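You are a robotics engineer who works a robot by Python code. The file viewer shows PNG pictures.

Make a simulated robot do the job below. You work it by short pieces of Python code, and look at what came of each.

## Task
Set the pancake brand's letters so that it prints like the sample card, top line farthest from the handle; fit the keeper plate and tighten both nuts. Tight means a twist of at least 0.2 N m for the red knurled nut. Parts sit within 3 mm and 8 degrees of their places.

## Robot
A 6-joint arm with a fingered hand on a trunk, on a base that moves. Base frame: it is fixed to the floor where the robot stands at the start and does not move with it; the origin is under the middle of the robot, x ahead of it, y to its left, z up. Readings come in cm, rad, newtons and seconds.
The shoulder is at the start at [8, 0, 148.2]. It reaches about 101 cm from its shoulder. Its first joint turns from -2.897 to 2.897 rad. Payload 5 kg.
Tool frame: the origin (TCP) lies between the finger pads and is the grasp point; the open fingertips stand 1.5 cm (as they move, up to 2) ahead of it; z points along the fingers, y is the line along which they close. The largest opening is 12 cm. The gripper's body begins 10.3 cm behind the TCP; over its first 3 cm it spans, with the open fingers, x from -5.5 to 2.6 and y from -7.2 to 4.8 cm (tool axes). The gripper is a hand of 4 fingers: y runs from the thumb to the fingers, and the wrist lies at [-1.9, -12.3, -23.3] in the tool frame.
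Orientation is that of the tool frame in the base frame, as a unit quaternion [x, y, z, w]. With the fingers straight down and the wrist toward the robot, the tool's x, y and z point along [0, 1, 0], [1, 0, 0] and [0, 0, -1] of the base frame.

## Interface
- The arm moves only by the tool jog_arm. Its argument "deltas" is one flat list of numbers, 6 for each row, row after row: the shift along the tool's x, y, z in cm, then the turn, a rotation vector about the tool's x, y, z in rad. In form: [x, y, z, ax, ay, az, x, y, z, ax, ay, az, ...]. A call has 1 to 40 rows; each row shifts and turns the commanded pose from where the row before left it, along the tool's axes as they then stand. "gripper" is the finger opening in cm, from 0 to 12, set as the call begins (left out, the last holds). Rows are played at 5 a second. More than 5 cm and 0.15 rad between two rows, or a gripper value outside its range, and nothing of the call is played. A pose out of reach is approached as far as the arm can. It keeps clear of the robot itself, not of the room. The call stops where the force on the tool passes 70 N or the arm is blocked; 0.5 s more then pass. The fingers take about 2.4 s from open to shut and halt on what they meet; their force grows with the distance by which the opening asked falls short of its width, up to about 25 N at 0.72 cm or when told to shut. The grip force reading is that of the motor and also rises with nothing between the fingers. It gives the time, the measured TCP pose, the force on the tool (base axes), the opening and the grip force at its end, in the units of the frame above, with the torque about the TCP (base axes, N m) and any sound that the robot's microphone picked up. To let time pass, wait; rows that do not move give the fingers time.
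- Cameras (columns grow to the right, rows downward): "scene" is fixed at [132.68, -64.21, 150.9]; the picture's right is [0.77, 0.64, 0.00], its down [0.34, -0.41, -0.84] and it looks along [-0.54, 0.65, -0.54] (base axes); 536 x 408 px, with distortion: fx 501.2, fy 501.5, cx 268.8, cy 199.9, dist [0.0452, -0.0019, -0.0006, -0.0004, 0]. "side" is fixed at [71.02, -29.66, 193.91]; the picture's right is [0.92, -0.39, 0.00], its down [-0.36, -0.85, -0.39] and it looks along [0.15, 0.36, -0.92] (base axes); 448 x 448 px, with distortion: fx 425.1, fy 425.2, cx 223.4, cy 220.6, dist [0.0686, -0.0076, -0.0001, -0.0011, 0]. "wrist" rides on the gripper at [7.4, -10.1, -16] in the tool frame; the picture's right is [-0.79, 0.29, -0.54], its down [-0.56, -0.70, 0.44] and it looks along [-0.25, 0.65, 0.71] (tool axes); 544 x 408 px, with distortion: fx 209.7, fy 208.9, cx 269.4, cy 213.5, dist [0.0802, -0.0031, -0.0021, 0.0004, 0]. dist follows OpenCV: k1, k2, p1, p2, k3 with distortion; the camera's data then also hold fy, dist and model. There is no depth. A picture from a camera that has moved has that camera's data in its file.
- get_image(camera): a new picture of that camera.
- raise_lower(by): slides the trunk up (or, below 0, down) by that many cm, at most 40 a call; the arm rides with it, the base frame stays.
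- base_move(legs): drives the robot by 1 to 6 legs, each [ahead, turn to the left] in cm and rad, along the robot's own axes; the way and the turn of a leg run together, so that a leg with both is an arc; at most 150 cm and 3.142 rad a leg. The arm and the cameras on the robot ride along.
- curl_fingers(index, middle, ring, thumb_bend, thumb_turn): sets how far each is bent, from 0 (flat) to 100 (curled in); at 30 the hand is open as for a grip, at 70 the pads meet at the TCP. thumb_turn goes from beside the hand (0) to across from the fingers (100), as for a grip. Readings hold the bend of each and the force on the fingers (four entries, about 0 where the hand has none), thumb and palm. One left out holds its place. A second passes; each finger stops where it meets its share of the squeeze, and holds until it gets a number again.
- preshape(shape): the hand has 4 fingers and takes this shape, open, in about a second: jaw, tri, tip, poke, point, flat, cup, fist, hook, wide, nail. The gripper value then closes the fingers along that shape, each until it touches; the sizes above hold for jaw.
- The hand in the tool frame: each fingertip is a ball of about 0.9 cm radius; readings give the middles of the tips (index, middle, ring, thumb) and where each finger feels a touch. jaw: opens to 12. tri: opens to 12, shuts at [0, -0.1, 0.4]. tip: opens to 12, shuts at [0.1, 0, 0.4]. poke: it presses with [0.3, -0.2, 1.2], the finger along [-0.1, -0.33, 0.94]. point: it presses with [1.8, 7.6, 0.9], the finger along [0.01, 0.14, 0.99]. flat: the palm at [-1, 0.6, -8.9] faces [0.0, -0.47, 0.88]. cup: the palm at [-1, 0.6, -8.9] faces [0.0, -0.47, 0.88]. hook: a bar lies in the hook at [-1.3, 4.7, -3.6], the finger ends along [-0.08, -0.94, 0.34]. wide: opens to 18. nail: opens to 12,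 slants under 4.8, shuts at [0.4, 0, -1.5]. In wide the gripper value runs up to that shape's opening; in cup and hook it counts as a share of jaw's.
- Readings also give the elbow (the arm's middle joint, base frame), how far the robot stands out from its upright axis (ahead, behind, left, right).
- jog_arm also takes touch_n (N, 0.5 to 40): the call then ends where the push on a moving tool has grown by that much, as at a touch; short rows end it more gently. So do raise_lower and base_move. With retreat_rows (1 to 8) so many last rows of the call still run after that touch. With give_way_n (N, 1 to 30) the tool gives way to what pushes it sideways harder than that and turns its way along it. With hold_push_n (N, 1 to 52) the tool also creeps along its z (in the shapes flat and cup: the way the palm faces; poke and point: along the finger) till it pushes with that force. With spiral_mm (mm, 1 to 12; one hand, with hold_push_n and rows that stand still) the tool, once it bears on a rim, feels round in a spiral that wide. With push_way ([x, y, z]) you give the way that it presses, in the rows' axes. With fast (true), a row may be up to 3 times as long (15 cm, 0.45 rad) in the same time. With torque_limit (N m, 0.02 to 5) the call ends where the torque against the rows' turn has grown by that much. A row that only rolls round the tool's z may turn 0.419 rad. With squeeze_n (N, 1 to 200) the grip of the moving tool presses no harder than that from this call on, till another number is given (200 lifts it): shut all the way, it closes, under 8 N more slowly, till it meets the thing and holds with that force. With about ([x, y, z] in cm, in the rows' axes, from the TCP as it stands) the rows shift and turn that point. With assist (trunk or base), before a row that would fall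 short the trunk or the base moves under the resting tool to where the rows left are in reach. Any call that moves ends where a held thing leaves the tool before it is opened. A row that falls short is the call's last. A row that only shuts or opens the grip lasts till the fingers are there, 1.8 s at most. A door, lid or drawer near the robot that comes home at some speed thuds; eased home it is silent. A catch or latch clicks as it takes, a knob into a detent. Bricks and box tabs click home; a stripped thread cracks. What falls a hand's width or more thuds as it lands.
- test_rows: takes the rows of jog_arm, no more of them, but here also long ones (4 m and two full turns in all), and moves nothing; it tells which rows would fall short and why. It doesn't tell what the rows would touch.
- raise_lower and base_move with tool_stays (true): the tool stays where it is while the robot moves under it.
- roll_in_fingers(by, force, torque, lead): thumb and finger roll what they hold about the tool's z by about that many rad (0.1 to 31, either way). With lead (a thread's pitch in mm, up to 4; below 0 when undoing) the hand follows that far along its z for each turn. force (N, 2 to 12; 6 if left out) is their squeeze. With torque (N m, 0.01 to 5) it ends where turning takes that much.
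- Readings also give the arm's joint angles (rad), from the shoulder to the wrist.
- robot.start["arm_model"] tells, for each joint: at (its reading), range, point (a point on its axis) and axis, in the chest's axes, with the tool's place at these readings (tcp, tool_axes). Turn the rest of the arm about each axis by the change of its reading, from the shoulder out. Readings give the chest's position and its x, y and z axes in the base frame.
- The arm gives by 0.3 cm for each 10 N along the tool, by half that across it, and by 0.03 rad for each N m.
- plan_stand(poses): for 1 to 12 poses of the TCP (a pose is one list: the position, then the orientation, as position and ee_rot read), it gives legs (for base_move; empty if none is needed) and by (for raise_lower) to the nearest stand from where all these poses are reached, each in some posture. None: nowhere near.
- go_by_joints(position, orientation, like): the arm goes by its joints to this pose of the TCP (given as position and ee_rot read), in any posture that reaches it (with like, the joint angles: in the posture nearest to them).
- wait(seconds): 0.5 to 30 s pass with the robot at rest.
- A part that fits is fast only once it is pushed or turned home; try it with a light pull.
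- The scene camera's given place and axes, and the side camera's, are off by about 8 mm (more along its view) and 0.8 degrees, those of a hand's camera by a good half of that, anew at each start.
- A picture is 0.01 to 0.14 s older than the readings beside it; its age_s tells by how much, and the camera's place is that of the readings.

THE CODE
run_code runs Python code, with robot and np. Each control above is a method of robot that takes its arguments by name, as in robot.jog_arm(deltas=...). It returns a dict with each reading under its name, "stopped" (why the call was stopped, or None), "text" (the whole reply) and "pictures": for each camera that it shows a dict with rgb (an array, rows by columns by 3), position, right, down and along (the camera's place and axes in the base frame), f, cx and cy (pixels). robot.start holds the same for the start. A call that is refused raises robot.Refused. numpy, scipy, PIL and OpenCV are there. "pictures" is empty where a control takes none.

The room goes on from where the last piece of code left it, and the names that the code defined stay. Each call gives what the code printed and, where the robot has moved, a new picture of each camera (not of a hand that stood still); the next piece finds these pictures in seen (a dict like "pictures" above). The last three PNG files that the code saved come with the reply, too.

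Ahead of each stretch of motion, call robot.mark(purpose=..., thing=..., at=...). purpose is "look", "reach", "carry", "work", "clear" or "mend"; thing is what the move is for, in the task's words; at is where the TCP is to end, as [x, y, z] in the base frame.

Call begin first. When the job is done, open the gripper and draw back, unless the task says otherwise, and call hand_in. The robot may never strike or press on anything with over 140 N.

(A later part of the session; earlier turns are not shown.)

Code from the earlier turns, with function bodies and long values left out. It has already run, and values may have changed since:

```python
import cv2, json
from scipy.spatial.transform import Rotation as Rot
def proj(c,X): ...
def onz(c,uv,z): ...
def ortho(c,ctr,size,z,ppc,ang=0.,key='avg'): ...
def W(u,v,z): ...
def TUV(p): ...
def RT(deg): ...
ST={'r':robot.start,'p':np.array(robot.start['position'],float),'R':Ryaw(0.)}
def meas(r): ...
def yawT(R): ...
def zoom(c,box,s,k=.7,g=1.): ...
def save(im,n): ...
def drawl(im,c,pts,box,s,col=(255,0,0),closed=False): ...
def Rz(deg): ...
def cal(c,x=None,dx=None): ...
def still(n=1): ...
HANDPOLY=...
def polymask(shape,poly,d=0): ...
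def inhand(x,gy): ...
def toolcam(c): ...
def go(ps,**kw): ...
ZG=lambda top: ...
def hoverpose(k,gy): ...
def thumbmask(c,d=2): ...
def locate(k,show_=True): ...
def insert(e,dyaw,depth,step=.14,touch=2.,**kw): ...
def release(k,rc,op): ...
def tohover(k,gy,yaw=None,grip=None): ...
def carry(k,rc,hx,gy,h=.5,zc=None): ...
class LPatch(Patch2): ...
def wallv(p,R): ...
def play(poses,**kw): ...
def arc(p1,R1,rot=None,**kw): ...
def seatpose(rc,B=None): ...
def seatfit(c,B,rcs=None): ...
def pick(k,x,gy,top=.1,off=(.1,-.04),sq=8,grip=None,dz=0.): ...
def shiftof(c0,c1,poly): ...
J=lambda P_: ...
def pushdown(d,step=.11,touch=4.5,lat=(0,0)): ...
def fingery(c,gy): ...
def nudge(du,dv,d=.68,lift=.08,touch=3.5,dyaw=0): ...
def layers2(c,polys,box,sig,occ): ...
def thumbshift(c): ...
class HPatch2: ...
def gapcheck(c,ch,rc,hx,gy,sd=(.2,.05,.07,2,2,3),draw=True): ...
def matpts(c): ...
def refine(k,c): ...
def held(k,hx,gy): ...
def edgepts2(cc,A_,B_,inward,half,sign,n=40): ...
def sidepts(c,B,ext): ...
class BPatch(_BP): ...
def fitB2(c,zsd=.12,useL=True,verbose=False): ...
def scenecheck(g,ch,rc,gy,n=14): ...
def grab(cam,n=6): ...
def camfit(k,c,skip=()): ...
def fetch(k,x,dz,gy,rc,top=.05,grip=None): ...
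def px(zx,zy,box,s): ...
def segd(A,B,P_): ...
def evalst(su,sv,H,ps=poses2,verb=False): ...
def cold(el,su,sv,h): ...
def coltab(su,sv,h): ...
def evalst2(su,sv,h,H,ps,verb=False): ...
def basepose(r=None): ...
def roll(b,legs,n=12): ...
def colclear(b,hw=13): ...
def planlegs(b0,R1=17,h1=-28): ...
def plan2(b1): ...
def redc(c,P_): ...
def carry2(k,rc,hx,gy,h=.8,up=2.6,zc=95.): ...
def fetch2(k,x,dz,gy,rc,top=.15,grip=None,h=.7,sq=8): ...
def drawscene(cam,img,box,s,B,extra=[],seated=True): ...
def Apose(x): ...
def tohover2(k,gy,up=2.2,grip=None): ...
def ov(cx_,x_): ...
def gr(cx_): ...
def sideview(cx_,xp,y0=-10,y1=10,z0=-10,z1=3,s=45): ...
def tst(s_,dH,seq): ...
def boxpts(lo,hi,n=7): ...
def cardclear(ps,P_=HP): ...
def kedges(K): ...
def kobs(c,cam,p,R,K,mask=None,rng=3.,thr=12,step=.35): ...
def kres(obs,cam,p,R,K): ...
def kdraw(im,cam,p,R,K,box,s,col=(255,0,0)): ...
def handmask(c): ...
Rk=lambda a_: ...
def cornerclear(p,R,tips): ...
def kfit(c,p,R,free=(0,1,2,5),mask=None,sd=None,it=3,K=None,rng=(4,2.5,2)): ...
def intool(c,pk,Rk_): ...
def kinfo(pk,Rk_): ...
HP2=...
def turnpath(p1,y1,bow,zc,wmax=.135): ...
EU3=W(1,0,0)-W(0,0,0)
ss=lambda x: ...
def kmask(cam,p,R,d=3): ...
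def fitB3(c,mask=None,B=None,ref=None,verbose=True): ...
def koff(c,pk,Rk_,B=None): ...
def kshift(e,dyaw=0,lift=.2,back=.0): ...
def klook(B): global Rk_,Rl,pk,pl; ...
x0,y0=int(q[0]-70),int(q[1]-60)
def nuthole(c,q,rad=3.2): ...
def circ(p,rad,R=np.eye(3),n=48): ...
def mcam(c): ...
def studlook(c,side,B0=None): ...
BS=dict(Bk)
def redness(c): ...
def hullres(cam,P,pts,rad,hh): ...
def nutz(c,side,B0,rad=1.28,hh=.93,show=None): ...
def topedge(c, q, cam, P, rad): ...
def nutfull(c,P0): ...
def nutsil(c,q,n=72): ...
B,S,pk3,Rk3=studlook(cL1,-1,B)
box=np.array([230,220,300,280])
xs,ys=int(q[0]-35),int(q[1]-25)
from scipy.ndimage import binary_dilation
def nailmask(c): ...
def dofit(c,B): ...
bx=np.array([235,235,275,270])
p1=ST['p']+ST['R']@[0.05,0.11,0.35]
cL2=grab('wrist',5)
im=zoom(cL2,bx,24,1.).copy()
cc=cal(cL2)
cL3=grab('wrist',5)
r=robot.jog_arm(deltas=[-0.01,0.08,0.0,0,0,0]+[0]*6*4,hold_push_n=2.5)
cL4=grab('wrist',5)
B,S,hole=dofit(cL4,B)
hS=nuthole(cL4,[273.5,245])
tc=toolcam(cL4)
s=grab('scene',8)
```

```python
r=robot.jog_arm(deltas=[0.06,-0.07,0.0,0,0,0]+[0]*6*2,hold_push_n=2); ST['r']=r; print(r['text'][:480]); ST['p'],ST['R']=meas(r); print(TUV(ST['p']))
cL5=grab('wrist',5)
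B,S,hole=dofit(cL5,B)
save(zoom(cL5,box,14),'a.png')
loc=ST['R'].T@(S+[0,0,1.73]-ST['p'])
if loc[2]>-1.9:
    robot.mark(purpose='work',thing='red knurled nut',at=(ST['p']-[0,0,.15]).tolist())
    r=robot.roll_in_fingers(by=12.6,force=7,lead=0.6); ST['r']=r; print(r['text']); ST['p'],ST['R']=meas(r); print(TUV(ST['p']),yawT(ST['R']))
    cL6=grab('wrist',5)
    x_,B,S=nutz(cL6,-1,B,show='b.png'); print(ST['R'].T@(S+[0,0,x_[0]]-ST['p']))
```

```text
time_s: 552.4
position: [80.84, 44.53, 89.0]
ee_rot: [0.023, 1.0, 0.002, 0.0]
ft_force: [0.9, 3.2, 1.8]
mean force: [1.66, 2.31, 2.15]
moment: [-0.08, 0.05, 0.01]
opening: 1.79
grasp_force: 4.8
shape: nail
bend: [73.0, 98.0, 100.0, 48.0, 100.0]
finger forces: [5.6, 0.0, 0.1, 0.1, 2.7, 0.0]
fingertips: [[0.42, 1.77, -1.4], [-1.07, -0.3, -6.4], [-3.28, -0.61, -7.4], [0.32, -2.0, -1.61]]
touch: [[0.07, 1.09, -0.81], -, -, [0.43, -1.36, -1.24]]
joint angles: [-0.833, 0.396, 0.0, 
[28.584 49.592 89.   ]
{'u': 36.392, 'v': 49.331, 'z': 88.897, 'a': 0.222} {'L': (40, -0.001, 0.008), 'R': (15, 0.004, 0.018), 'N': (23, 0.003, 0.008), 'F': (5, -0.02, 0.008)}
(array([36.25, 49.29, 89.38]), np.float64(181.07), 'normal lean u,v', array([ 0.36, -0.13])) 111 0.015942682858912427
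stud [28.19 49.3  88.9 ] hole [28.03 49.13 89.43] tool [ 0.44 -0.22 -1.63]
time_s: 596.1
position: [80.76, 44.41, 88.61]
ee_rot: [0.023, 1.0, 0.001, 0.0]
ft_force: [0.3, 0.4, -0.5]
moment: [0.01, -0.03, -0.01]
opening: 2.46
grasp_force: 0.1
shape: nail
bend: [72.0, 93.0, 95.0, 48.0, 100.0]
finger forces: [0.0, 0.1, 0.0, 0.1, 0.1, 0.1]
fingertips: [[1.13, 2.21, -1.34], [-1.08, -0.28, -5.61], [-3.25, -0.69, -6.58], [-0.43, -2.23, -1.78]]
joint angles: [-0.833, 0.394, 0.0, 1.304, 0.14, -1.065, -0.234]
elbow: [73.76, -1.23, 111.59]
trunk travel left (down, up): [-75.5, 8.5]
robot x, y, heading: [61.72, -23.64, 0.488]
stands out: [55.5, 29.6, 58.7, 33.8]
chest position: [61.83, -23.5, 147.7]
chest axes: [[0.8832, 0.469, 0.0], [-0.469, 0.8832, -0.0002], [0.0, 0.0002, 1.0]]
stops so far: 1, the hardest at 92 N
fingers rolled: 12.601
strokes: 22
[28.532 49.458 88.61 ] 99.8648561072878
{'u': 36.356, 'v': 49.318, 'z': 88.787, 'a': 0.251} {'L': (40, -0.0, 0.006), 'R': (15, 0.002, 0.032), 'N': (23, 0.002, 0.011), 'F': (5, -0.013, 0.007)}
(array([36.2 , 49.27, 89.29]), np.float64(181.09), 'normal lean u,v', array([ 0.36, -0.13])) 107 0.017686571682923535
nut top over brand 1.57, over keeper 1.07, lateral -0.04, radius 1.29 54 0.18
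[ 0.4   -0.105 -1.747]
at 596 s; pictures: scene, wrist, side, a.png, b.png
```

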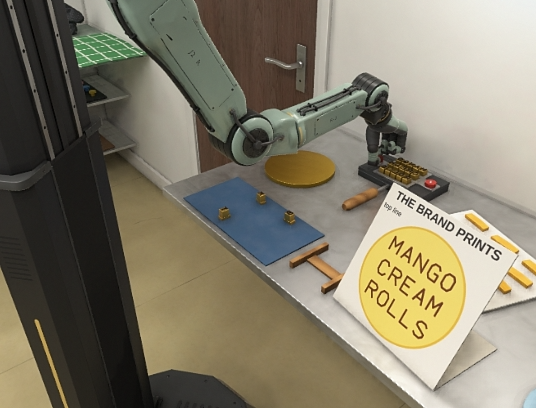

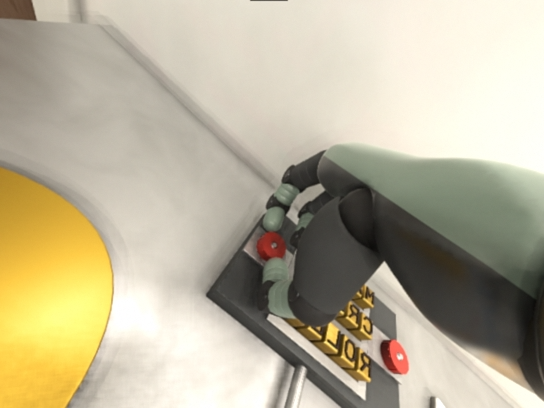

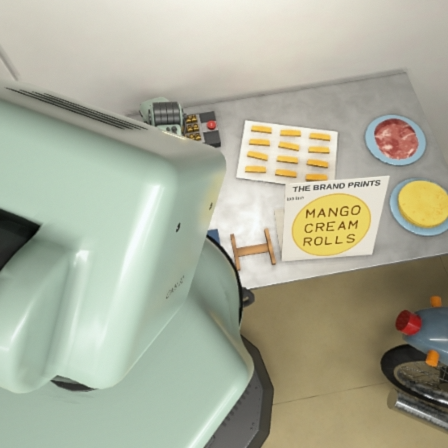

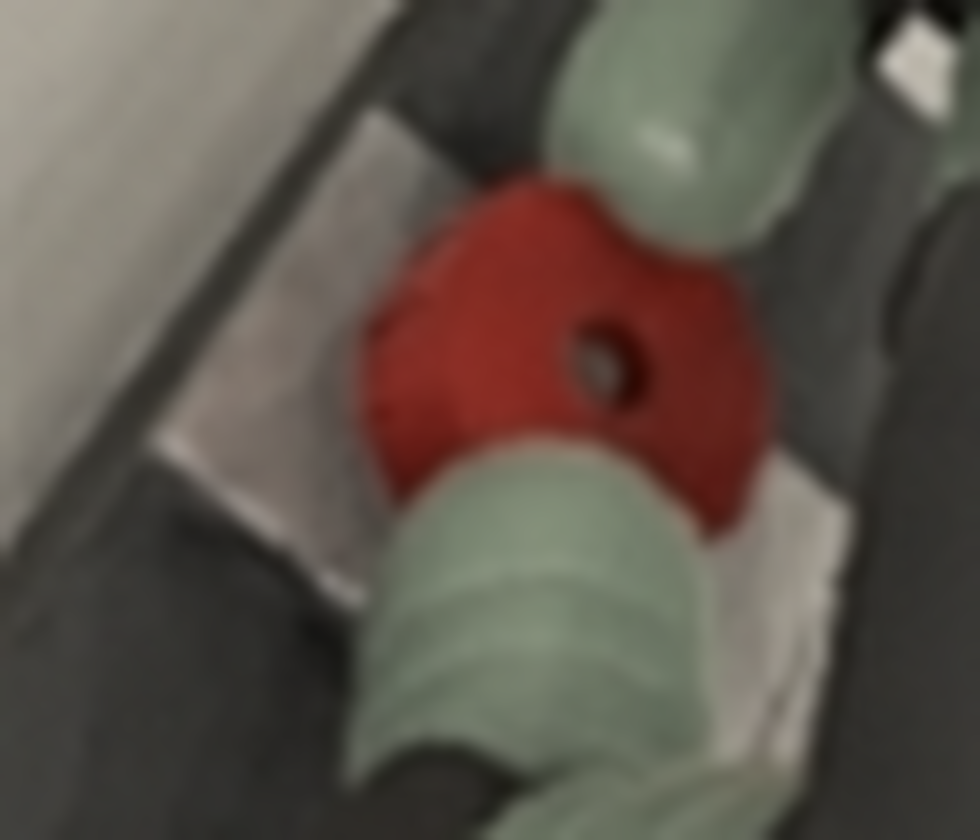

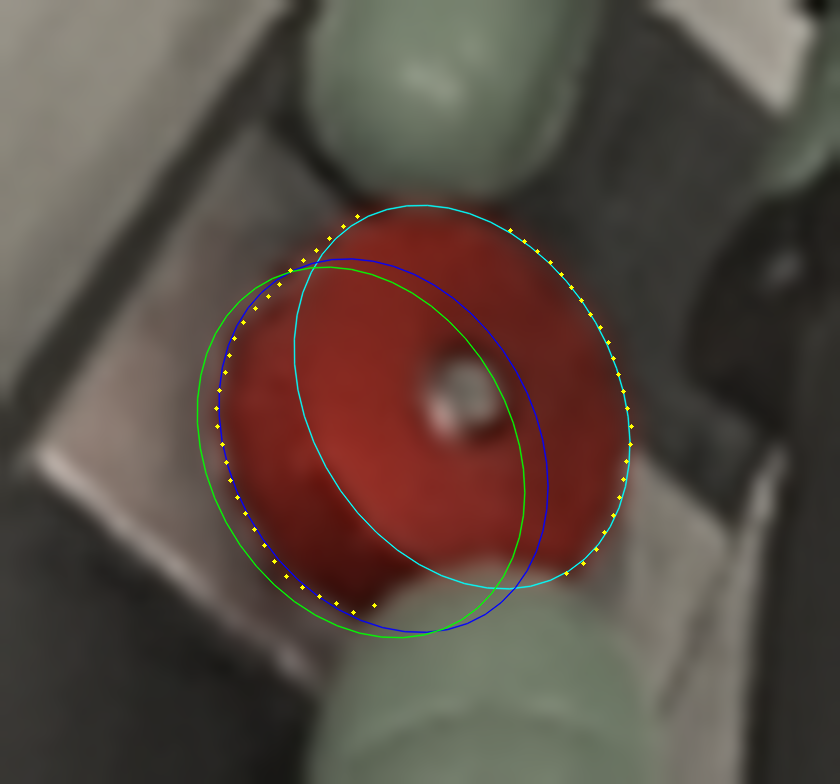

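```python
robot.mark(purpose='work',thing='red knurled nut',at=ST['p'].tolist())
r=robot.roll_in_fingers(by=9.5,force=7,lead=0.1); ST['r']=r; print(r['text']); ST['p'],ST['R']=meas(r); print(TUV(ST['p']),yawT(ST['R']))
cL7=grab('wrist',5)
x_,B,S=nutz(cL7,-1,B,show='b.png'); print(ST['R'].T@(S+[0,0,x_[0]]-ST['p']))
```

```text
time_s: 634.2
position: [80.78, 44.39, 88.95]
ee_rot: [0.023, 1.0, 0.001, 0.001]
ft_force: [0.2, -0.3, 1.8]
mean force: [0.0, 0.02, 0.15]
moment: [0.0, -0.03, 0.01]
opening: 2.84
grasp_force: 0.1
shape: nail
bend: [71.0, 94.0, 97.0, 48.0, 100.0]
finger forces: [0.0, 0.0, 0.0, 0.1, 0.1, 0.0]
fingertips: [[0.78, 2.38, -1.41], [-1.14, -0.32, -5.88], [-3.3, -0.73, -6.82], [-0.17, -2.31, -1.68]]
joint angles: [-0.833, 0.394, 0.0, 1.312, 0.14, -1.073, -0.232]
elbow: [73.76, -1.23, 111.59]
trunk travel left (down, up): [-75.5, 8.5]
robot x, y, heading: [61.72, -23.64, 0.488]
stands out: [55.5, 29.6, 58.6, 33.8]
chest position: [61.83, -23.51, 147.7]
chest axes: [[0.8832, 0.469, -0.0001], [-0.469, 0.8832, -0.0001], [0.0, 0.0002, 1.0]]
stops so far: 1, the hardest at 92 N
fingers rolled: 9.425
strokes: 18
stopped: it turns too hard, or the strokes slip, at about 0.17 N m
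[28.556 49.443 88.95 ] 99.86497314998299
{'u': 36.371, 'v': 49.295, 'z': 88.866, 'a': 0.263} {'L': (40, -0.0, 0.008), 'R': (15, 0.007, 0.032), 'N': (24, 0.005, 0.013), 'F': (5, -0.021, 0.007)}
(array([36.23, 49.26, 89.33]), np.float64(181.06), 'normal lean u,v', array([ 0.36, -0.13])) 104 0.015882913205870874
nut top over brand 1.42, over keeper 0.95, lateral -0.01, radius 1.27 59 0.36
[ 0.408 -0.114 -1.338]
at 634 s; pictures: scene, wrist, side, b.png
```

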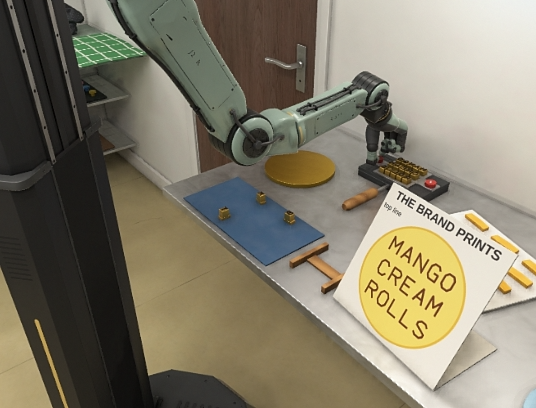

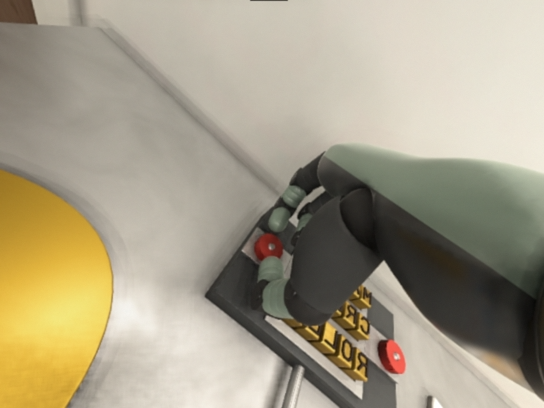

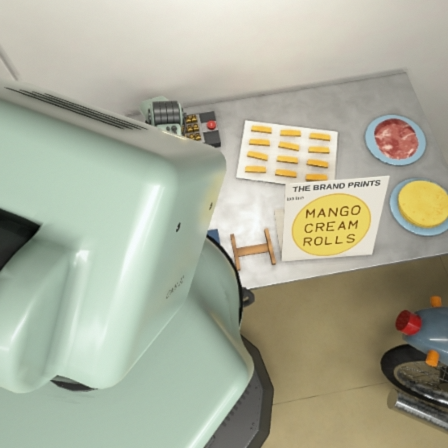

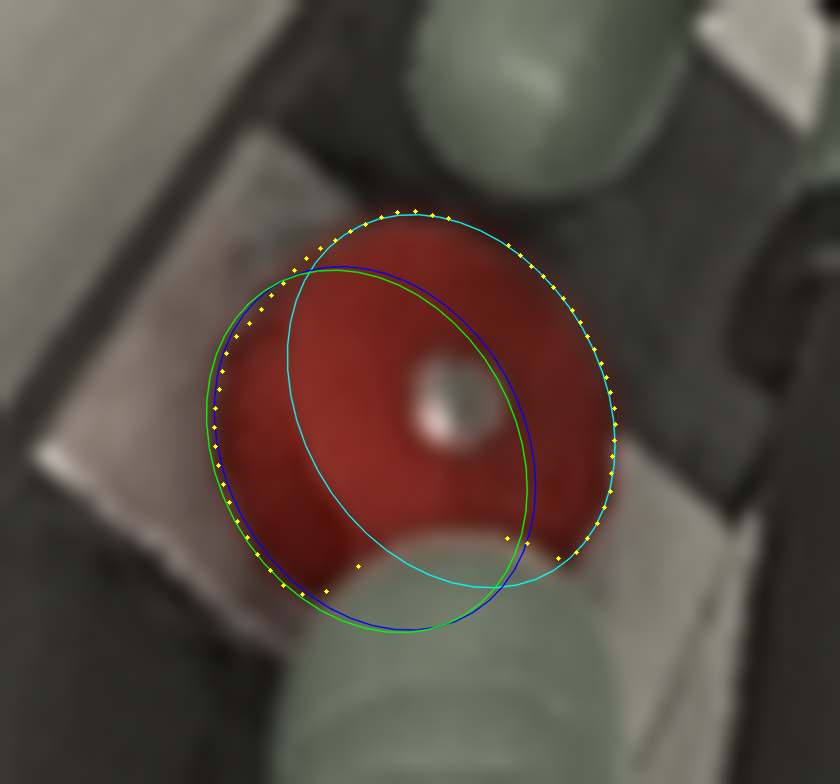

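```python
R1=RT(108); NL=np.array([0.33,-0.1,0]); p1=S-R1@NL; p1[2]=S[2]+x_[0]-1.64
p0,R0=ST['p'],ST['R']; rv=Rot.from_matrix(R0.T@R1).as_rotvec()
ps=[(p0+(p1-p0)*a,R0@Rot.from_rotvec(rv*a).as_matrix()) for a in (.5,1,1)]
robot.mark(purpose='work',thing='red knurled nut',at=p1.tolist())
r=go(ps,gripper=3.3,touch_n=5); print(r['stopped'],TUV(meas(r)[0]),r['fingertips'],r['ft_force'],r['finger forces'])
c=grab('wrist',5); x_,B,S=nutz(c,-1,B); loc=ST['R'].T@(S+[0,0,x_[0]]-ST['p']); print(loc)
if -1.72<loc[2]<-1.55 and abs(loc[0]-.33)<.15 and abs(loc[1]+.1)<.15:
    r=play(still(2),gripper=0,squeeze_n=25); print(r['text'][:560]); print(TUV(meas(r)[0]))
cL8=grab('wrist',5)
save(zoom(cL8,(230,210,320,330),8,.7,.8),'w.png')
```

```text
None [28.406 49.471 88.67 ] [[0.29, 2.64, -1.51], [-1.13, -0.48, -5.45], [-3.3, -0.81, -6.6], [0.3, -2.64, -1.56]] [0.9, 0.2, 0.9] [0.1, 0.0, 0.1, 0.0, 0.0, 0.0]
{'u': 36.376, 'v': 49.303, 'z': 88.823, 'a': 0.309} {'L': (26, 0.003, 0.016), 'R': (9, 0.002, 0.01), 'N': (17, 0.006, 0.013), 'F': (6, -0.008, 0.004)}
(array([36.22, 49.25, 89.34]), np.float64(181.1), 'normal lean u,v', array([ 0.36, -0.13])) 107 0.01847038782454824
nut top over brand 1.44, over keeper 0.92, lateral -0.02, radius 1.29 55 0.16
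[ 0.325 -0.101 -1.611]
time_s: 636.6
position: [80.68, 44.5, 88.67]
ee_rot: [-0.048, 0.999, -0.001, 0.0]
ft_force: [1.0, 1.6, 1.2]
mean force: [-0.08, 0.67, 0.33]
moment: [-0.04, -0.02, -0.06]
opening: 1.95
grasp_force: 24.6
shape: nail
bend: [73.0, 96.0, 98.0, 48.0, 100.0]
finger forces: [19.6, 0.0, 0.0, 0.0, 18.9, 0.1]
fingertips: [[0.37, 1.81, -1.5], [-1.15, -0.51, -6.0], [-3.29, -0.77, -6.99], [0.26, -1.99, -1.72]]
touch: [[0.56, 1.17, -1.01], -, -, [-0.07, -1.23, -0.92]]
joint angles: [-0.805, 0.421, 0.0, 1.267, 0.248, -1.091, -0.419]
elbow: [74.63, -0.64, 112.11]
joints 
[28.434 49.528 88.67 ]
at 637 s; pictures: scene, wrist, side, w.png
```

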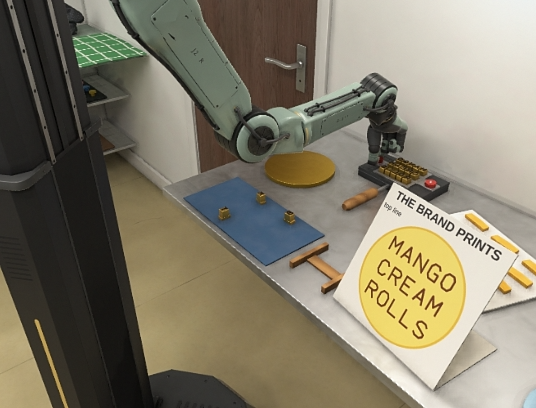

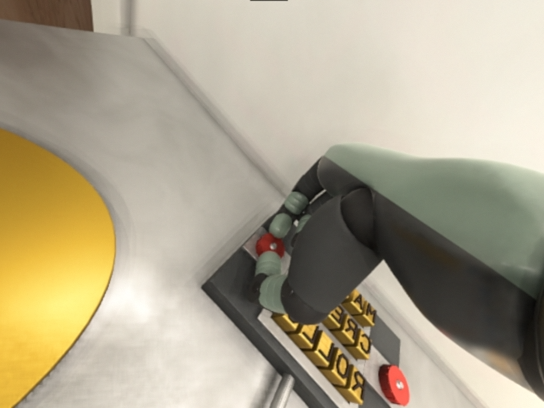

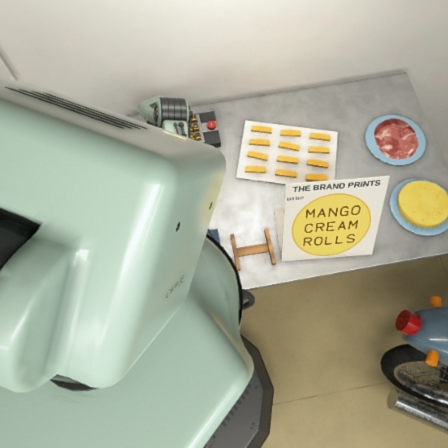

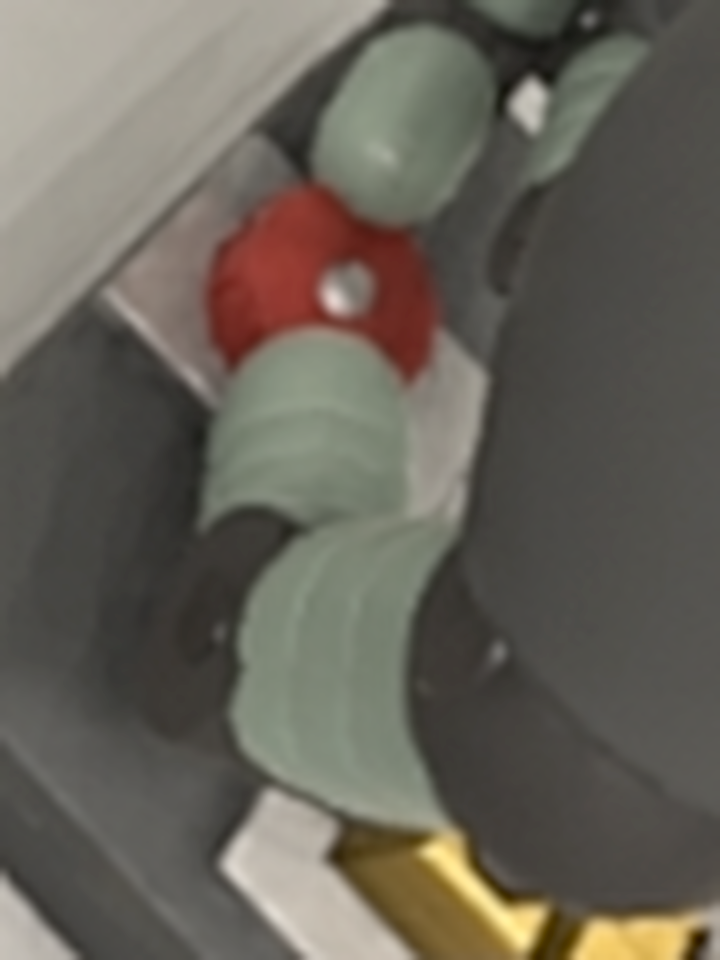

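```python
d=[0,0,0,0,0,.05]*17
print(robot.test_rows(deltas=d)['text'][:40])
r=robot.jog_arm(deltas=d,about=[0.32,-0.08,-1.2],torque_limit=0.36); ST['r']=r; print(r['text']); ST['p'],ST['R']=meas(r); print(TUV(ST['p']),yawT(ST['R']))
cL9=grab('wrist',5)
save(np.hstack([zoom(c_,(245,220,300,272),12,1.2,.7) for c_ in (cL8,cL9)]),'a.png')
s=grab('scene',8)
save(zoom(s,(xs,ys,xs+60,ys+45),16),'s.png')
```

```text
every row is in reach
fingertips at the 
time_s: 642.3
position: [80.61, 44.42, 88.78]
ee_rot: [0.245, 0.969, -0.001, -0.001]
ft_force: [0.9, 1.3, 0.7]
moment: [-0.02, 0.05, 0.3]
opening: 1.74
grasp_force: 25.6
shape: nail
bend: [73.0, 100.0, 100.0, 48.0, 100.0]
finger forces: [22.0, 0.0, 0.1, 0.1, 22.3, 0.0]
fingertips: [[0.38, 1.71, -1.39], [-1.07, -0.32, -6.93], [-3.29, -0.64, -7.85], [0.26, -1.94, -1.69]]
touch: [[-0.01, 1.09, -0.71], -, -, [0.05, -1.24, -0.84]]
joint angles: [-0.937, 0.384, 0.0, 1.325, -0.232, -1.107, 0.391]
elbow: [71.43, -1.47, 111.33]
joints allow a turn about the tool's z of: [1.222, -1.571]
trunk travel left (down, up): [-75.5, 8.5]
robot x, y, heading: [61.72, -23.64, 0.488]
stands out: [55.1, 29.6, 56.3, 33.8]
chest position: [61.83, -23.51, 147.7]
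chest axes: [[0.8832, 0.469, -0.0001], [-0.469, 0.8832, -0.0001], [0.0, 0.0001, 1.0]]
stops so far: 1, the hardest at 92 N
stopped in row 13: the torque grew by the amount asked; the commanded pose is now the measured one
[28.383 49.435 88.78 ] 74.12174061797772
at 642 s; pictures: scene, wrist, side, a.png, s.png
```

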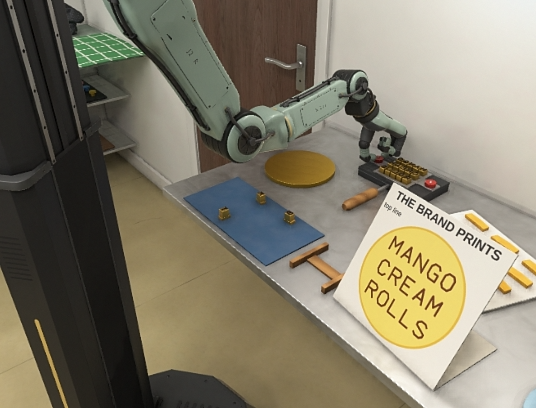

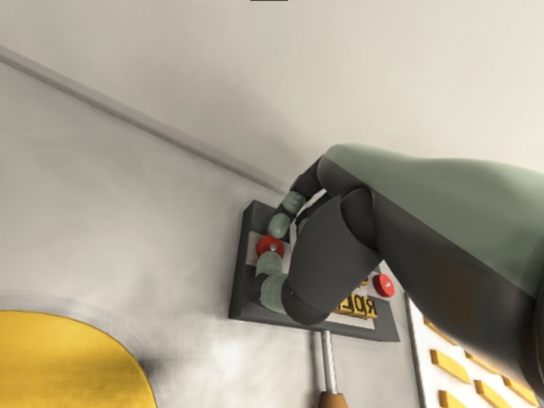

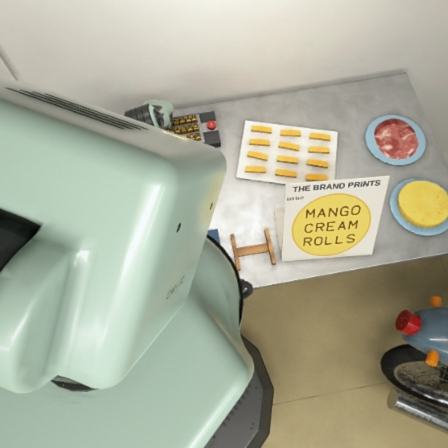

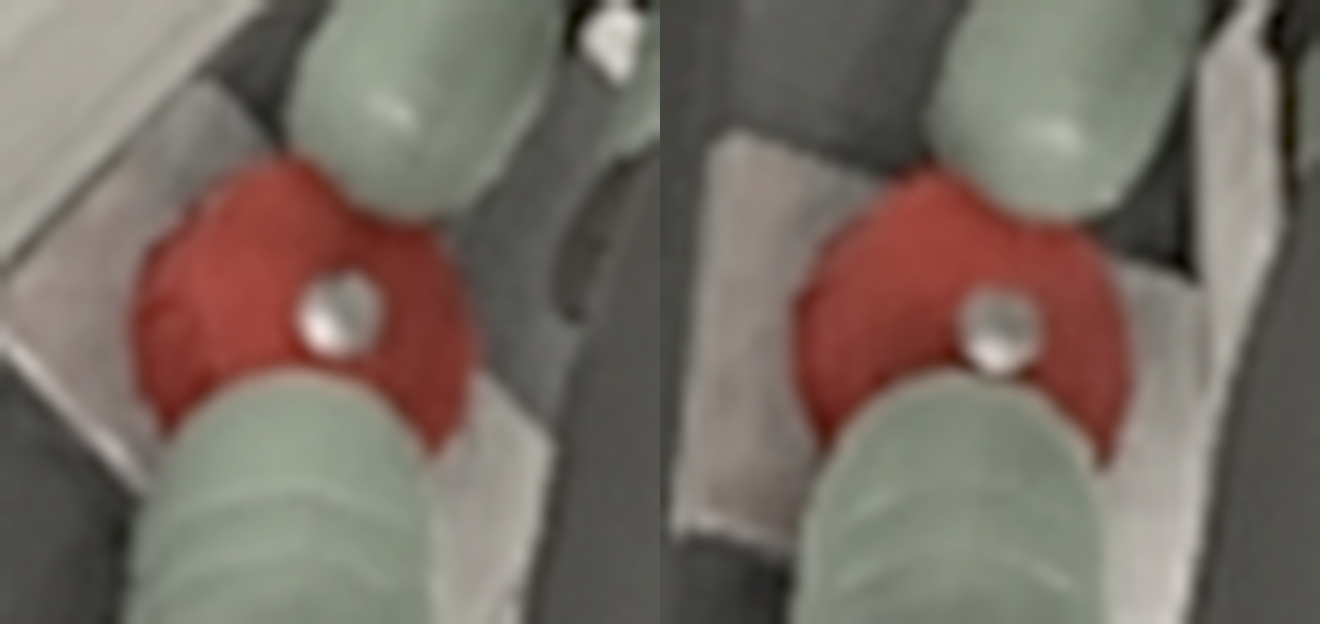

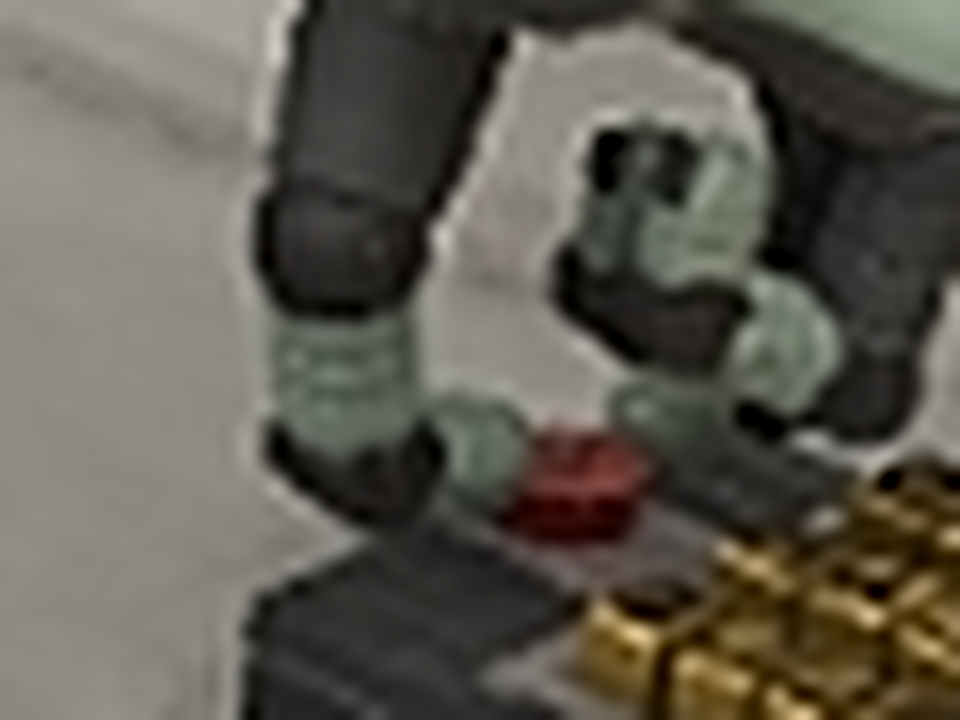

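```python
p0=ST['p']; R0=ST['R']
p1=W(44.0,39.0,101.0); R1=RT(95)
robot.mark(purpose='clear',thing='red knurled nut',at=p1.tolist())
r=play([(p0,R0),(p0,R0),(p0+[0,0,.1],R0),(p0+[0,0,1.0],R0),(p0+[0,0,2.8],R0)],gripper=3.8); print(r['opening'],r['finger forces'],r['moment'],r['stopped'])
ps=arc(p1,R1,up=2.0,down=0.0,zc=101.0,vmax=4.0)
print([np.round(TUV(p),1).tolist() for p,R in ps],cardclear(ps,HP2).min())
r=go(ps,gripper=10); print(r['stopped'],TUV(meas(r)[0]),r['opening'])
cF=grab('wrist',8)
s=grab('scene',12)
save(zoom(s,(x0,y0,x0+140,y0+100),7),'s.png')
B=dict(BS); B.update(u=36.45,v=49.35,z=88.8,a=.42)
im=ortho(cal(cF),W(36.45,49.35,90.6)[:2],(22,14),90.6,45,ang=np.arctan2(EU3[1],EU3[0])); save(np.vstack([im,im[:,::-1]]),'w.png')
```

```text
3.85 [0.0, 0.1, 0.1, 0.1, 0.0, 0.0] [0.03, 0.0, 0.0] None
[[28.4, 49.4, 92.2], [28.4, 49.4, 93.9], [29.0, 49.1, 96.5], [30.8, 47.8, 99.2], [33.4, 46.1, 100.7], [36.3, 44.2, 101.0], [39.1, 42.3, 101.0], [41.2, 40.9, 101.0], [42.8, 39.8, 101.0], [43.7, 39.2, 101.0], [44.0, 39.0, 101.0]] 12.6
None [ 44.031  38.636 101.12 ] 10.14
at 647 s; pictures: scene, wrist, side, s.png, w.png
```

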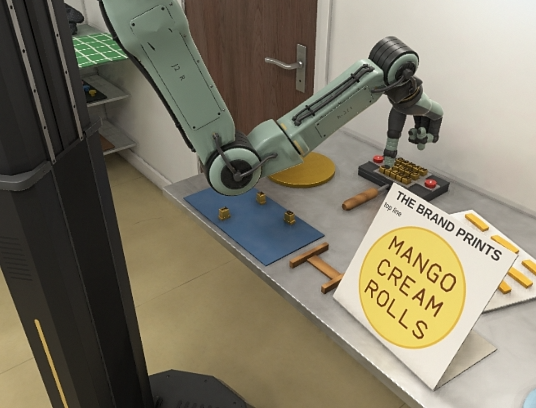

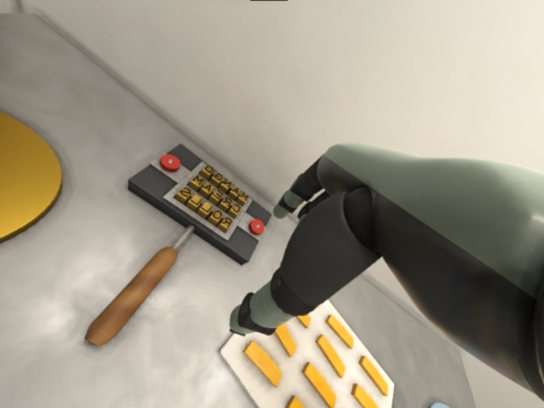

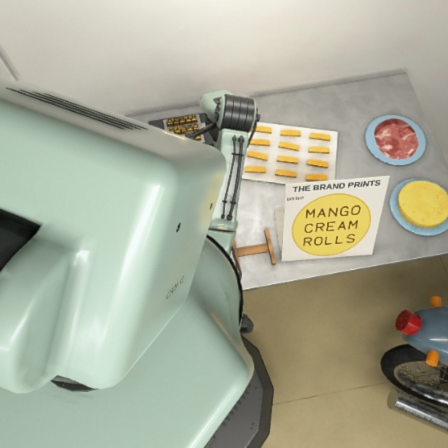

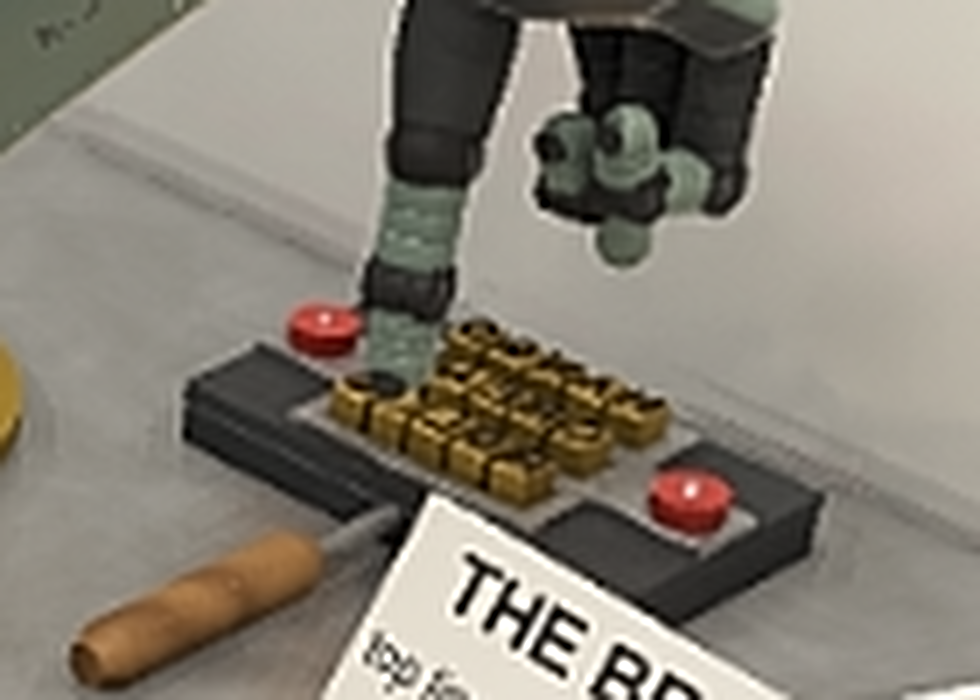

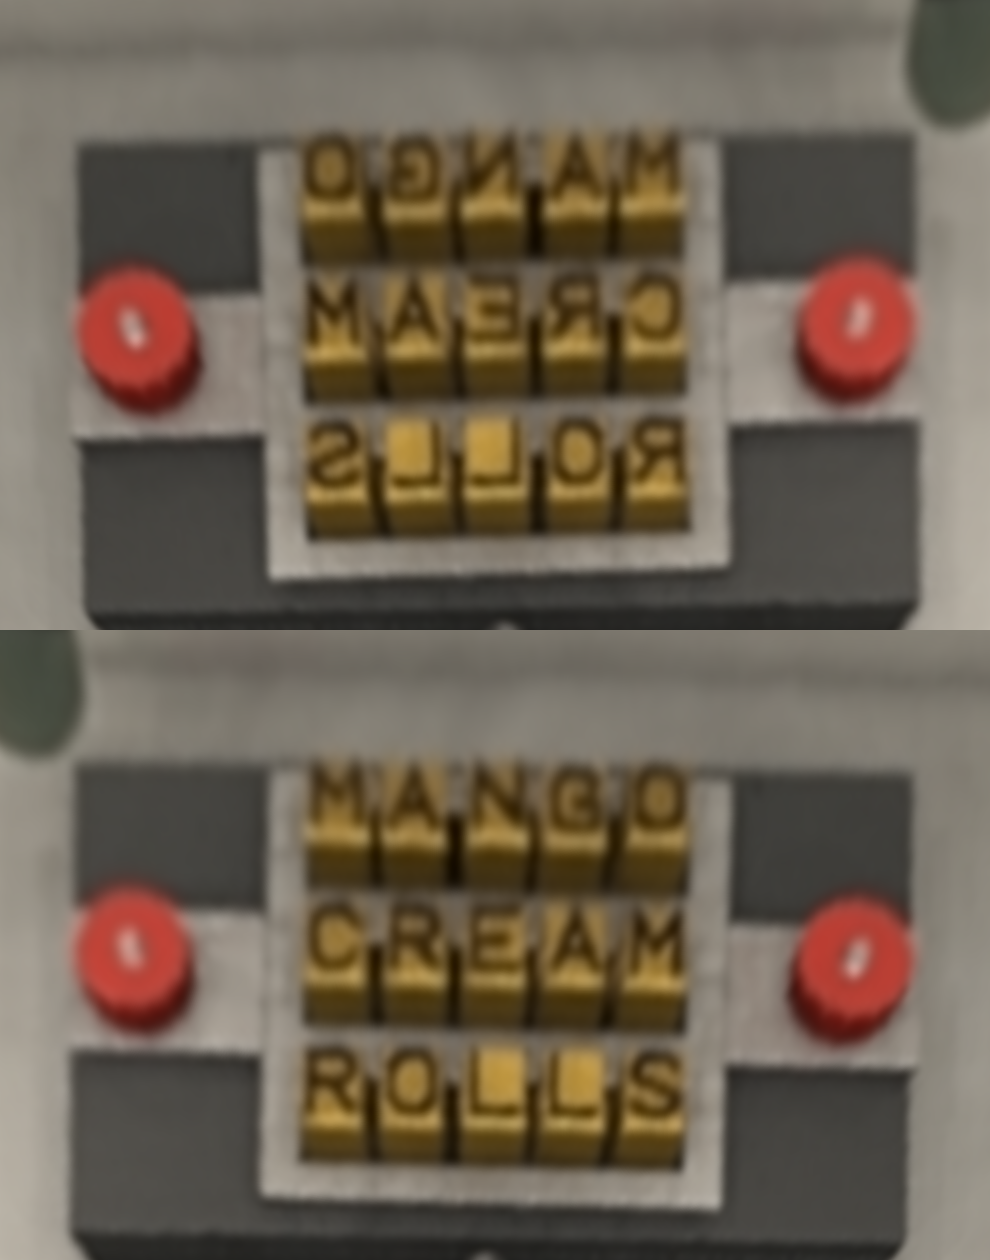

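```python
hm=polymask((408,544),HANDPOLY,2)|binary_dilation(redness(cF)>.25,iterations=3)
hm[195:222,270:300]=True
o=fitB3(cF,hm,dict(B)); BF=o[0] if isinstance(o,tuple) else o
pkF,RkF,ob,md=kfit(cF,W(BF['u'],BF['v'],BF['z']+.4),Rk3,free=range(6),rng=(4,2,2),mask=hm); print(kinfo(pkF,RkF),len(ob),md)
Rb=Rz(90+BF['a']); c0=W(BF['u'],BF['v'],BF['z'])
print('keeper top centre in brand frame',(Rb.T@(pkF-c0)).round(2),[ (Rb.T@(pkF+RkF@[k*8.22,0,0]-c0)).round(2) for k in (1,-1)])
ccF=cal(cF)
for side in (-1,1):
    S_=c0+Rb@[side*8.2,0,0]; q=redc(cF,S_+[0,0,1]); zs=np.arange(.4,1.8,.02); e=[np.linalg.norm(proj(ccF,S_+[0,0,z])[0]-q) for z in zs]; print(side,'nut middle over brand',zs[np.argmin(e)].round(2),min(e).round(2))
a=robot.start['pictures']['scene']['rgb']; b=s['avg'].astype(np.uint8)
save(np.hstack([cv2.resize(x[110:400,150:536],None,fx=2,fy=2,interpolation=cv2.INTER_CUBIC) for x in (a,b)]),'a.png')
```

```text
{'u': 36.465, 'v': 49.451, 'z': 88.797, 'a': 0.775} {'L': (28, -0.002, 0.089), 'N': (30, 0.0, 0.013), 'F': (17, -0.001, 0.028)}
(array([36.34, 49.49, 89.19]), np.float64(181.36), 'normal lean u,v', array([-0.45, -0.61])) 225 0.03722374857632271
keeper top centre in brand frame [-0.12  0.04  0.39] [array([-8.34, -0.04,  0.33]), array([8.1 , 0.13, 0.46])]
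-1 nut middle over brand 1.14 0.12
1 nut middle over brand 1.16 0.06
at 647 s; pictures: a.png
```

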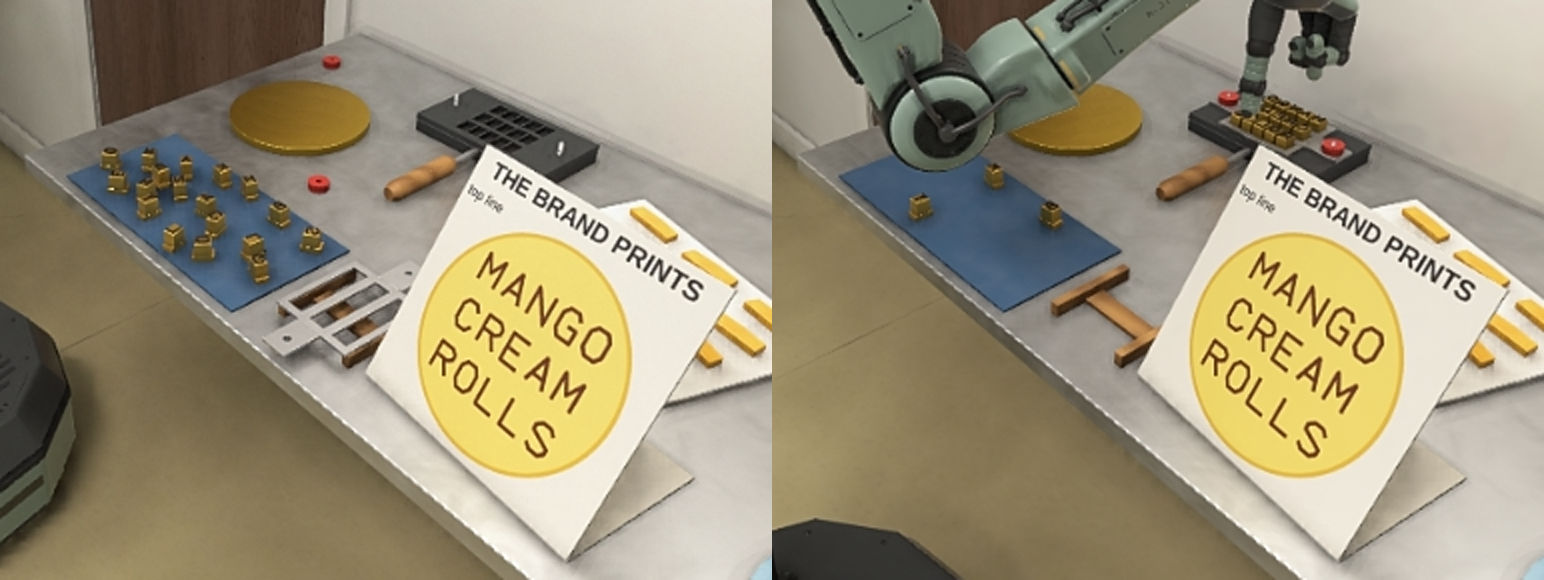

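Request:
hand_in()

```text
Handed in.
```

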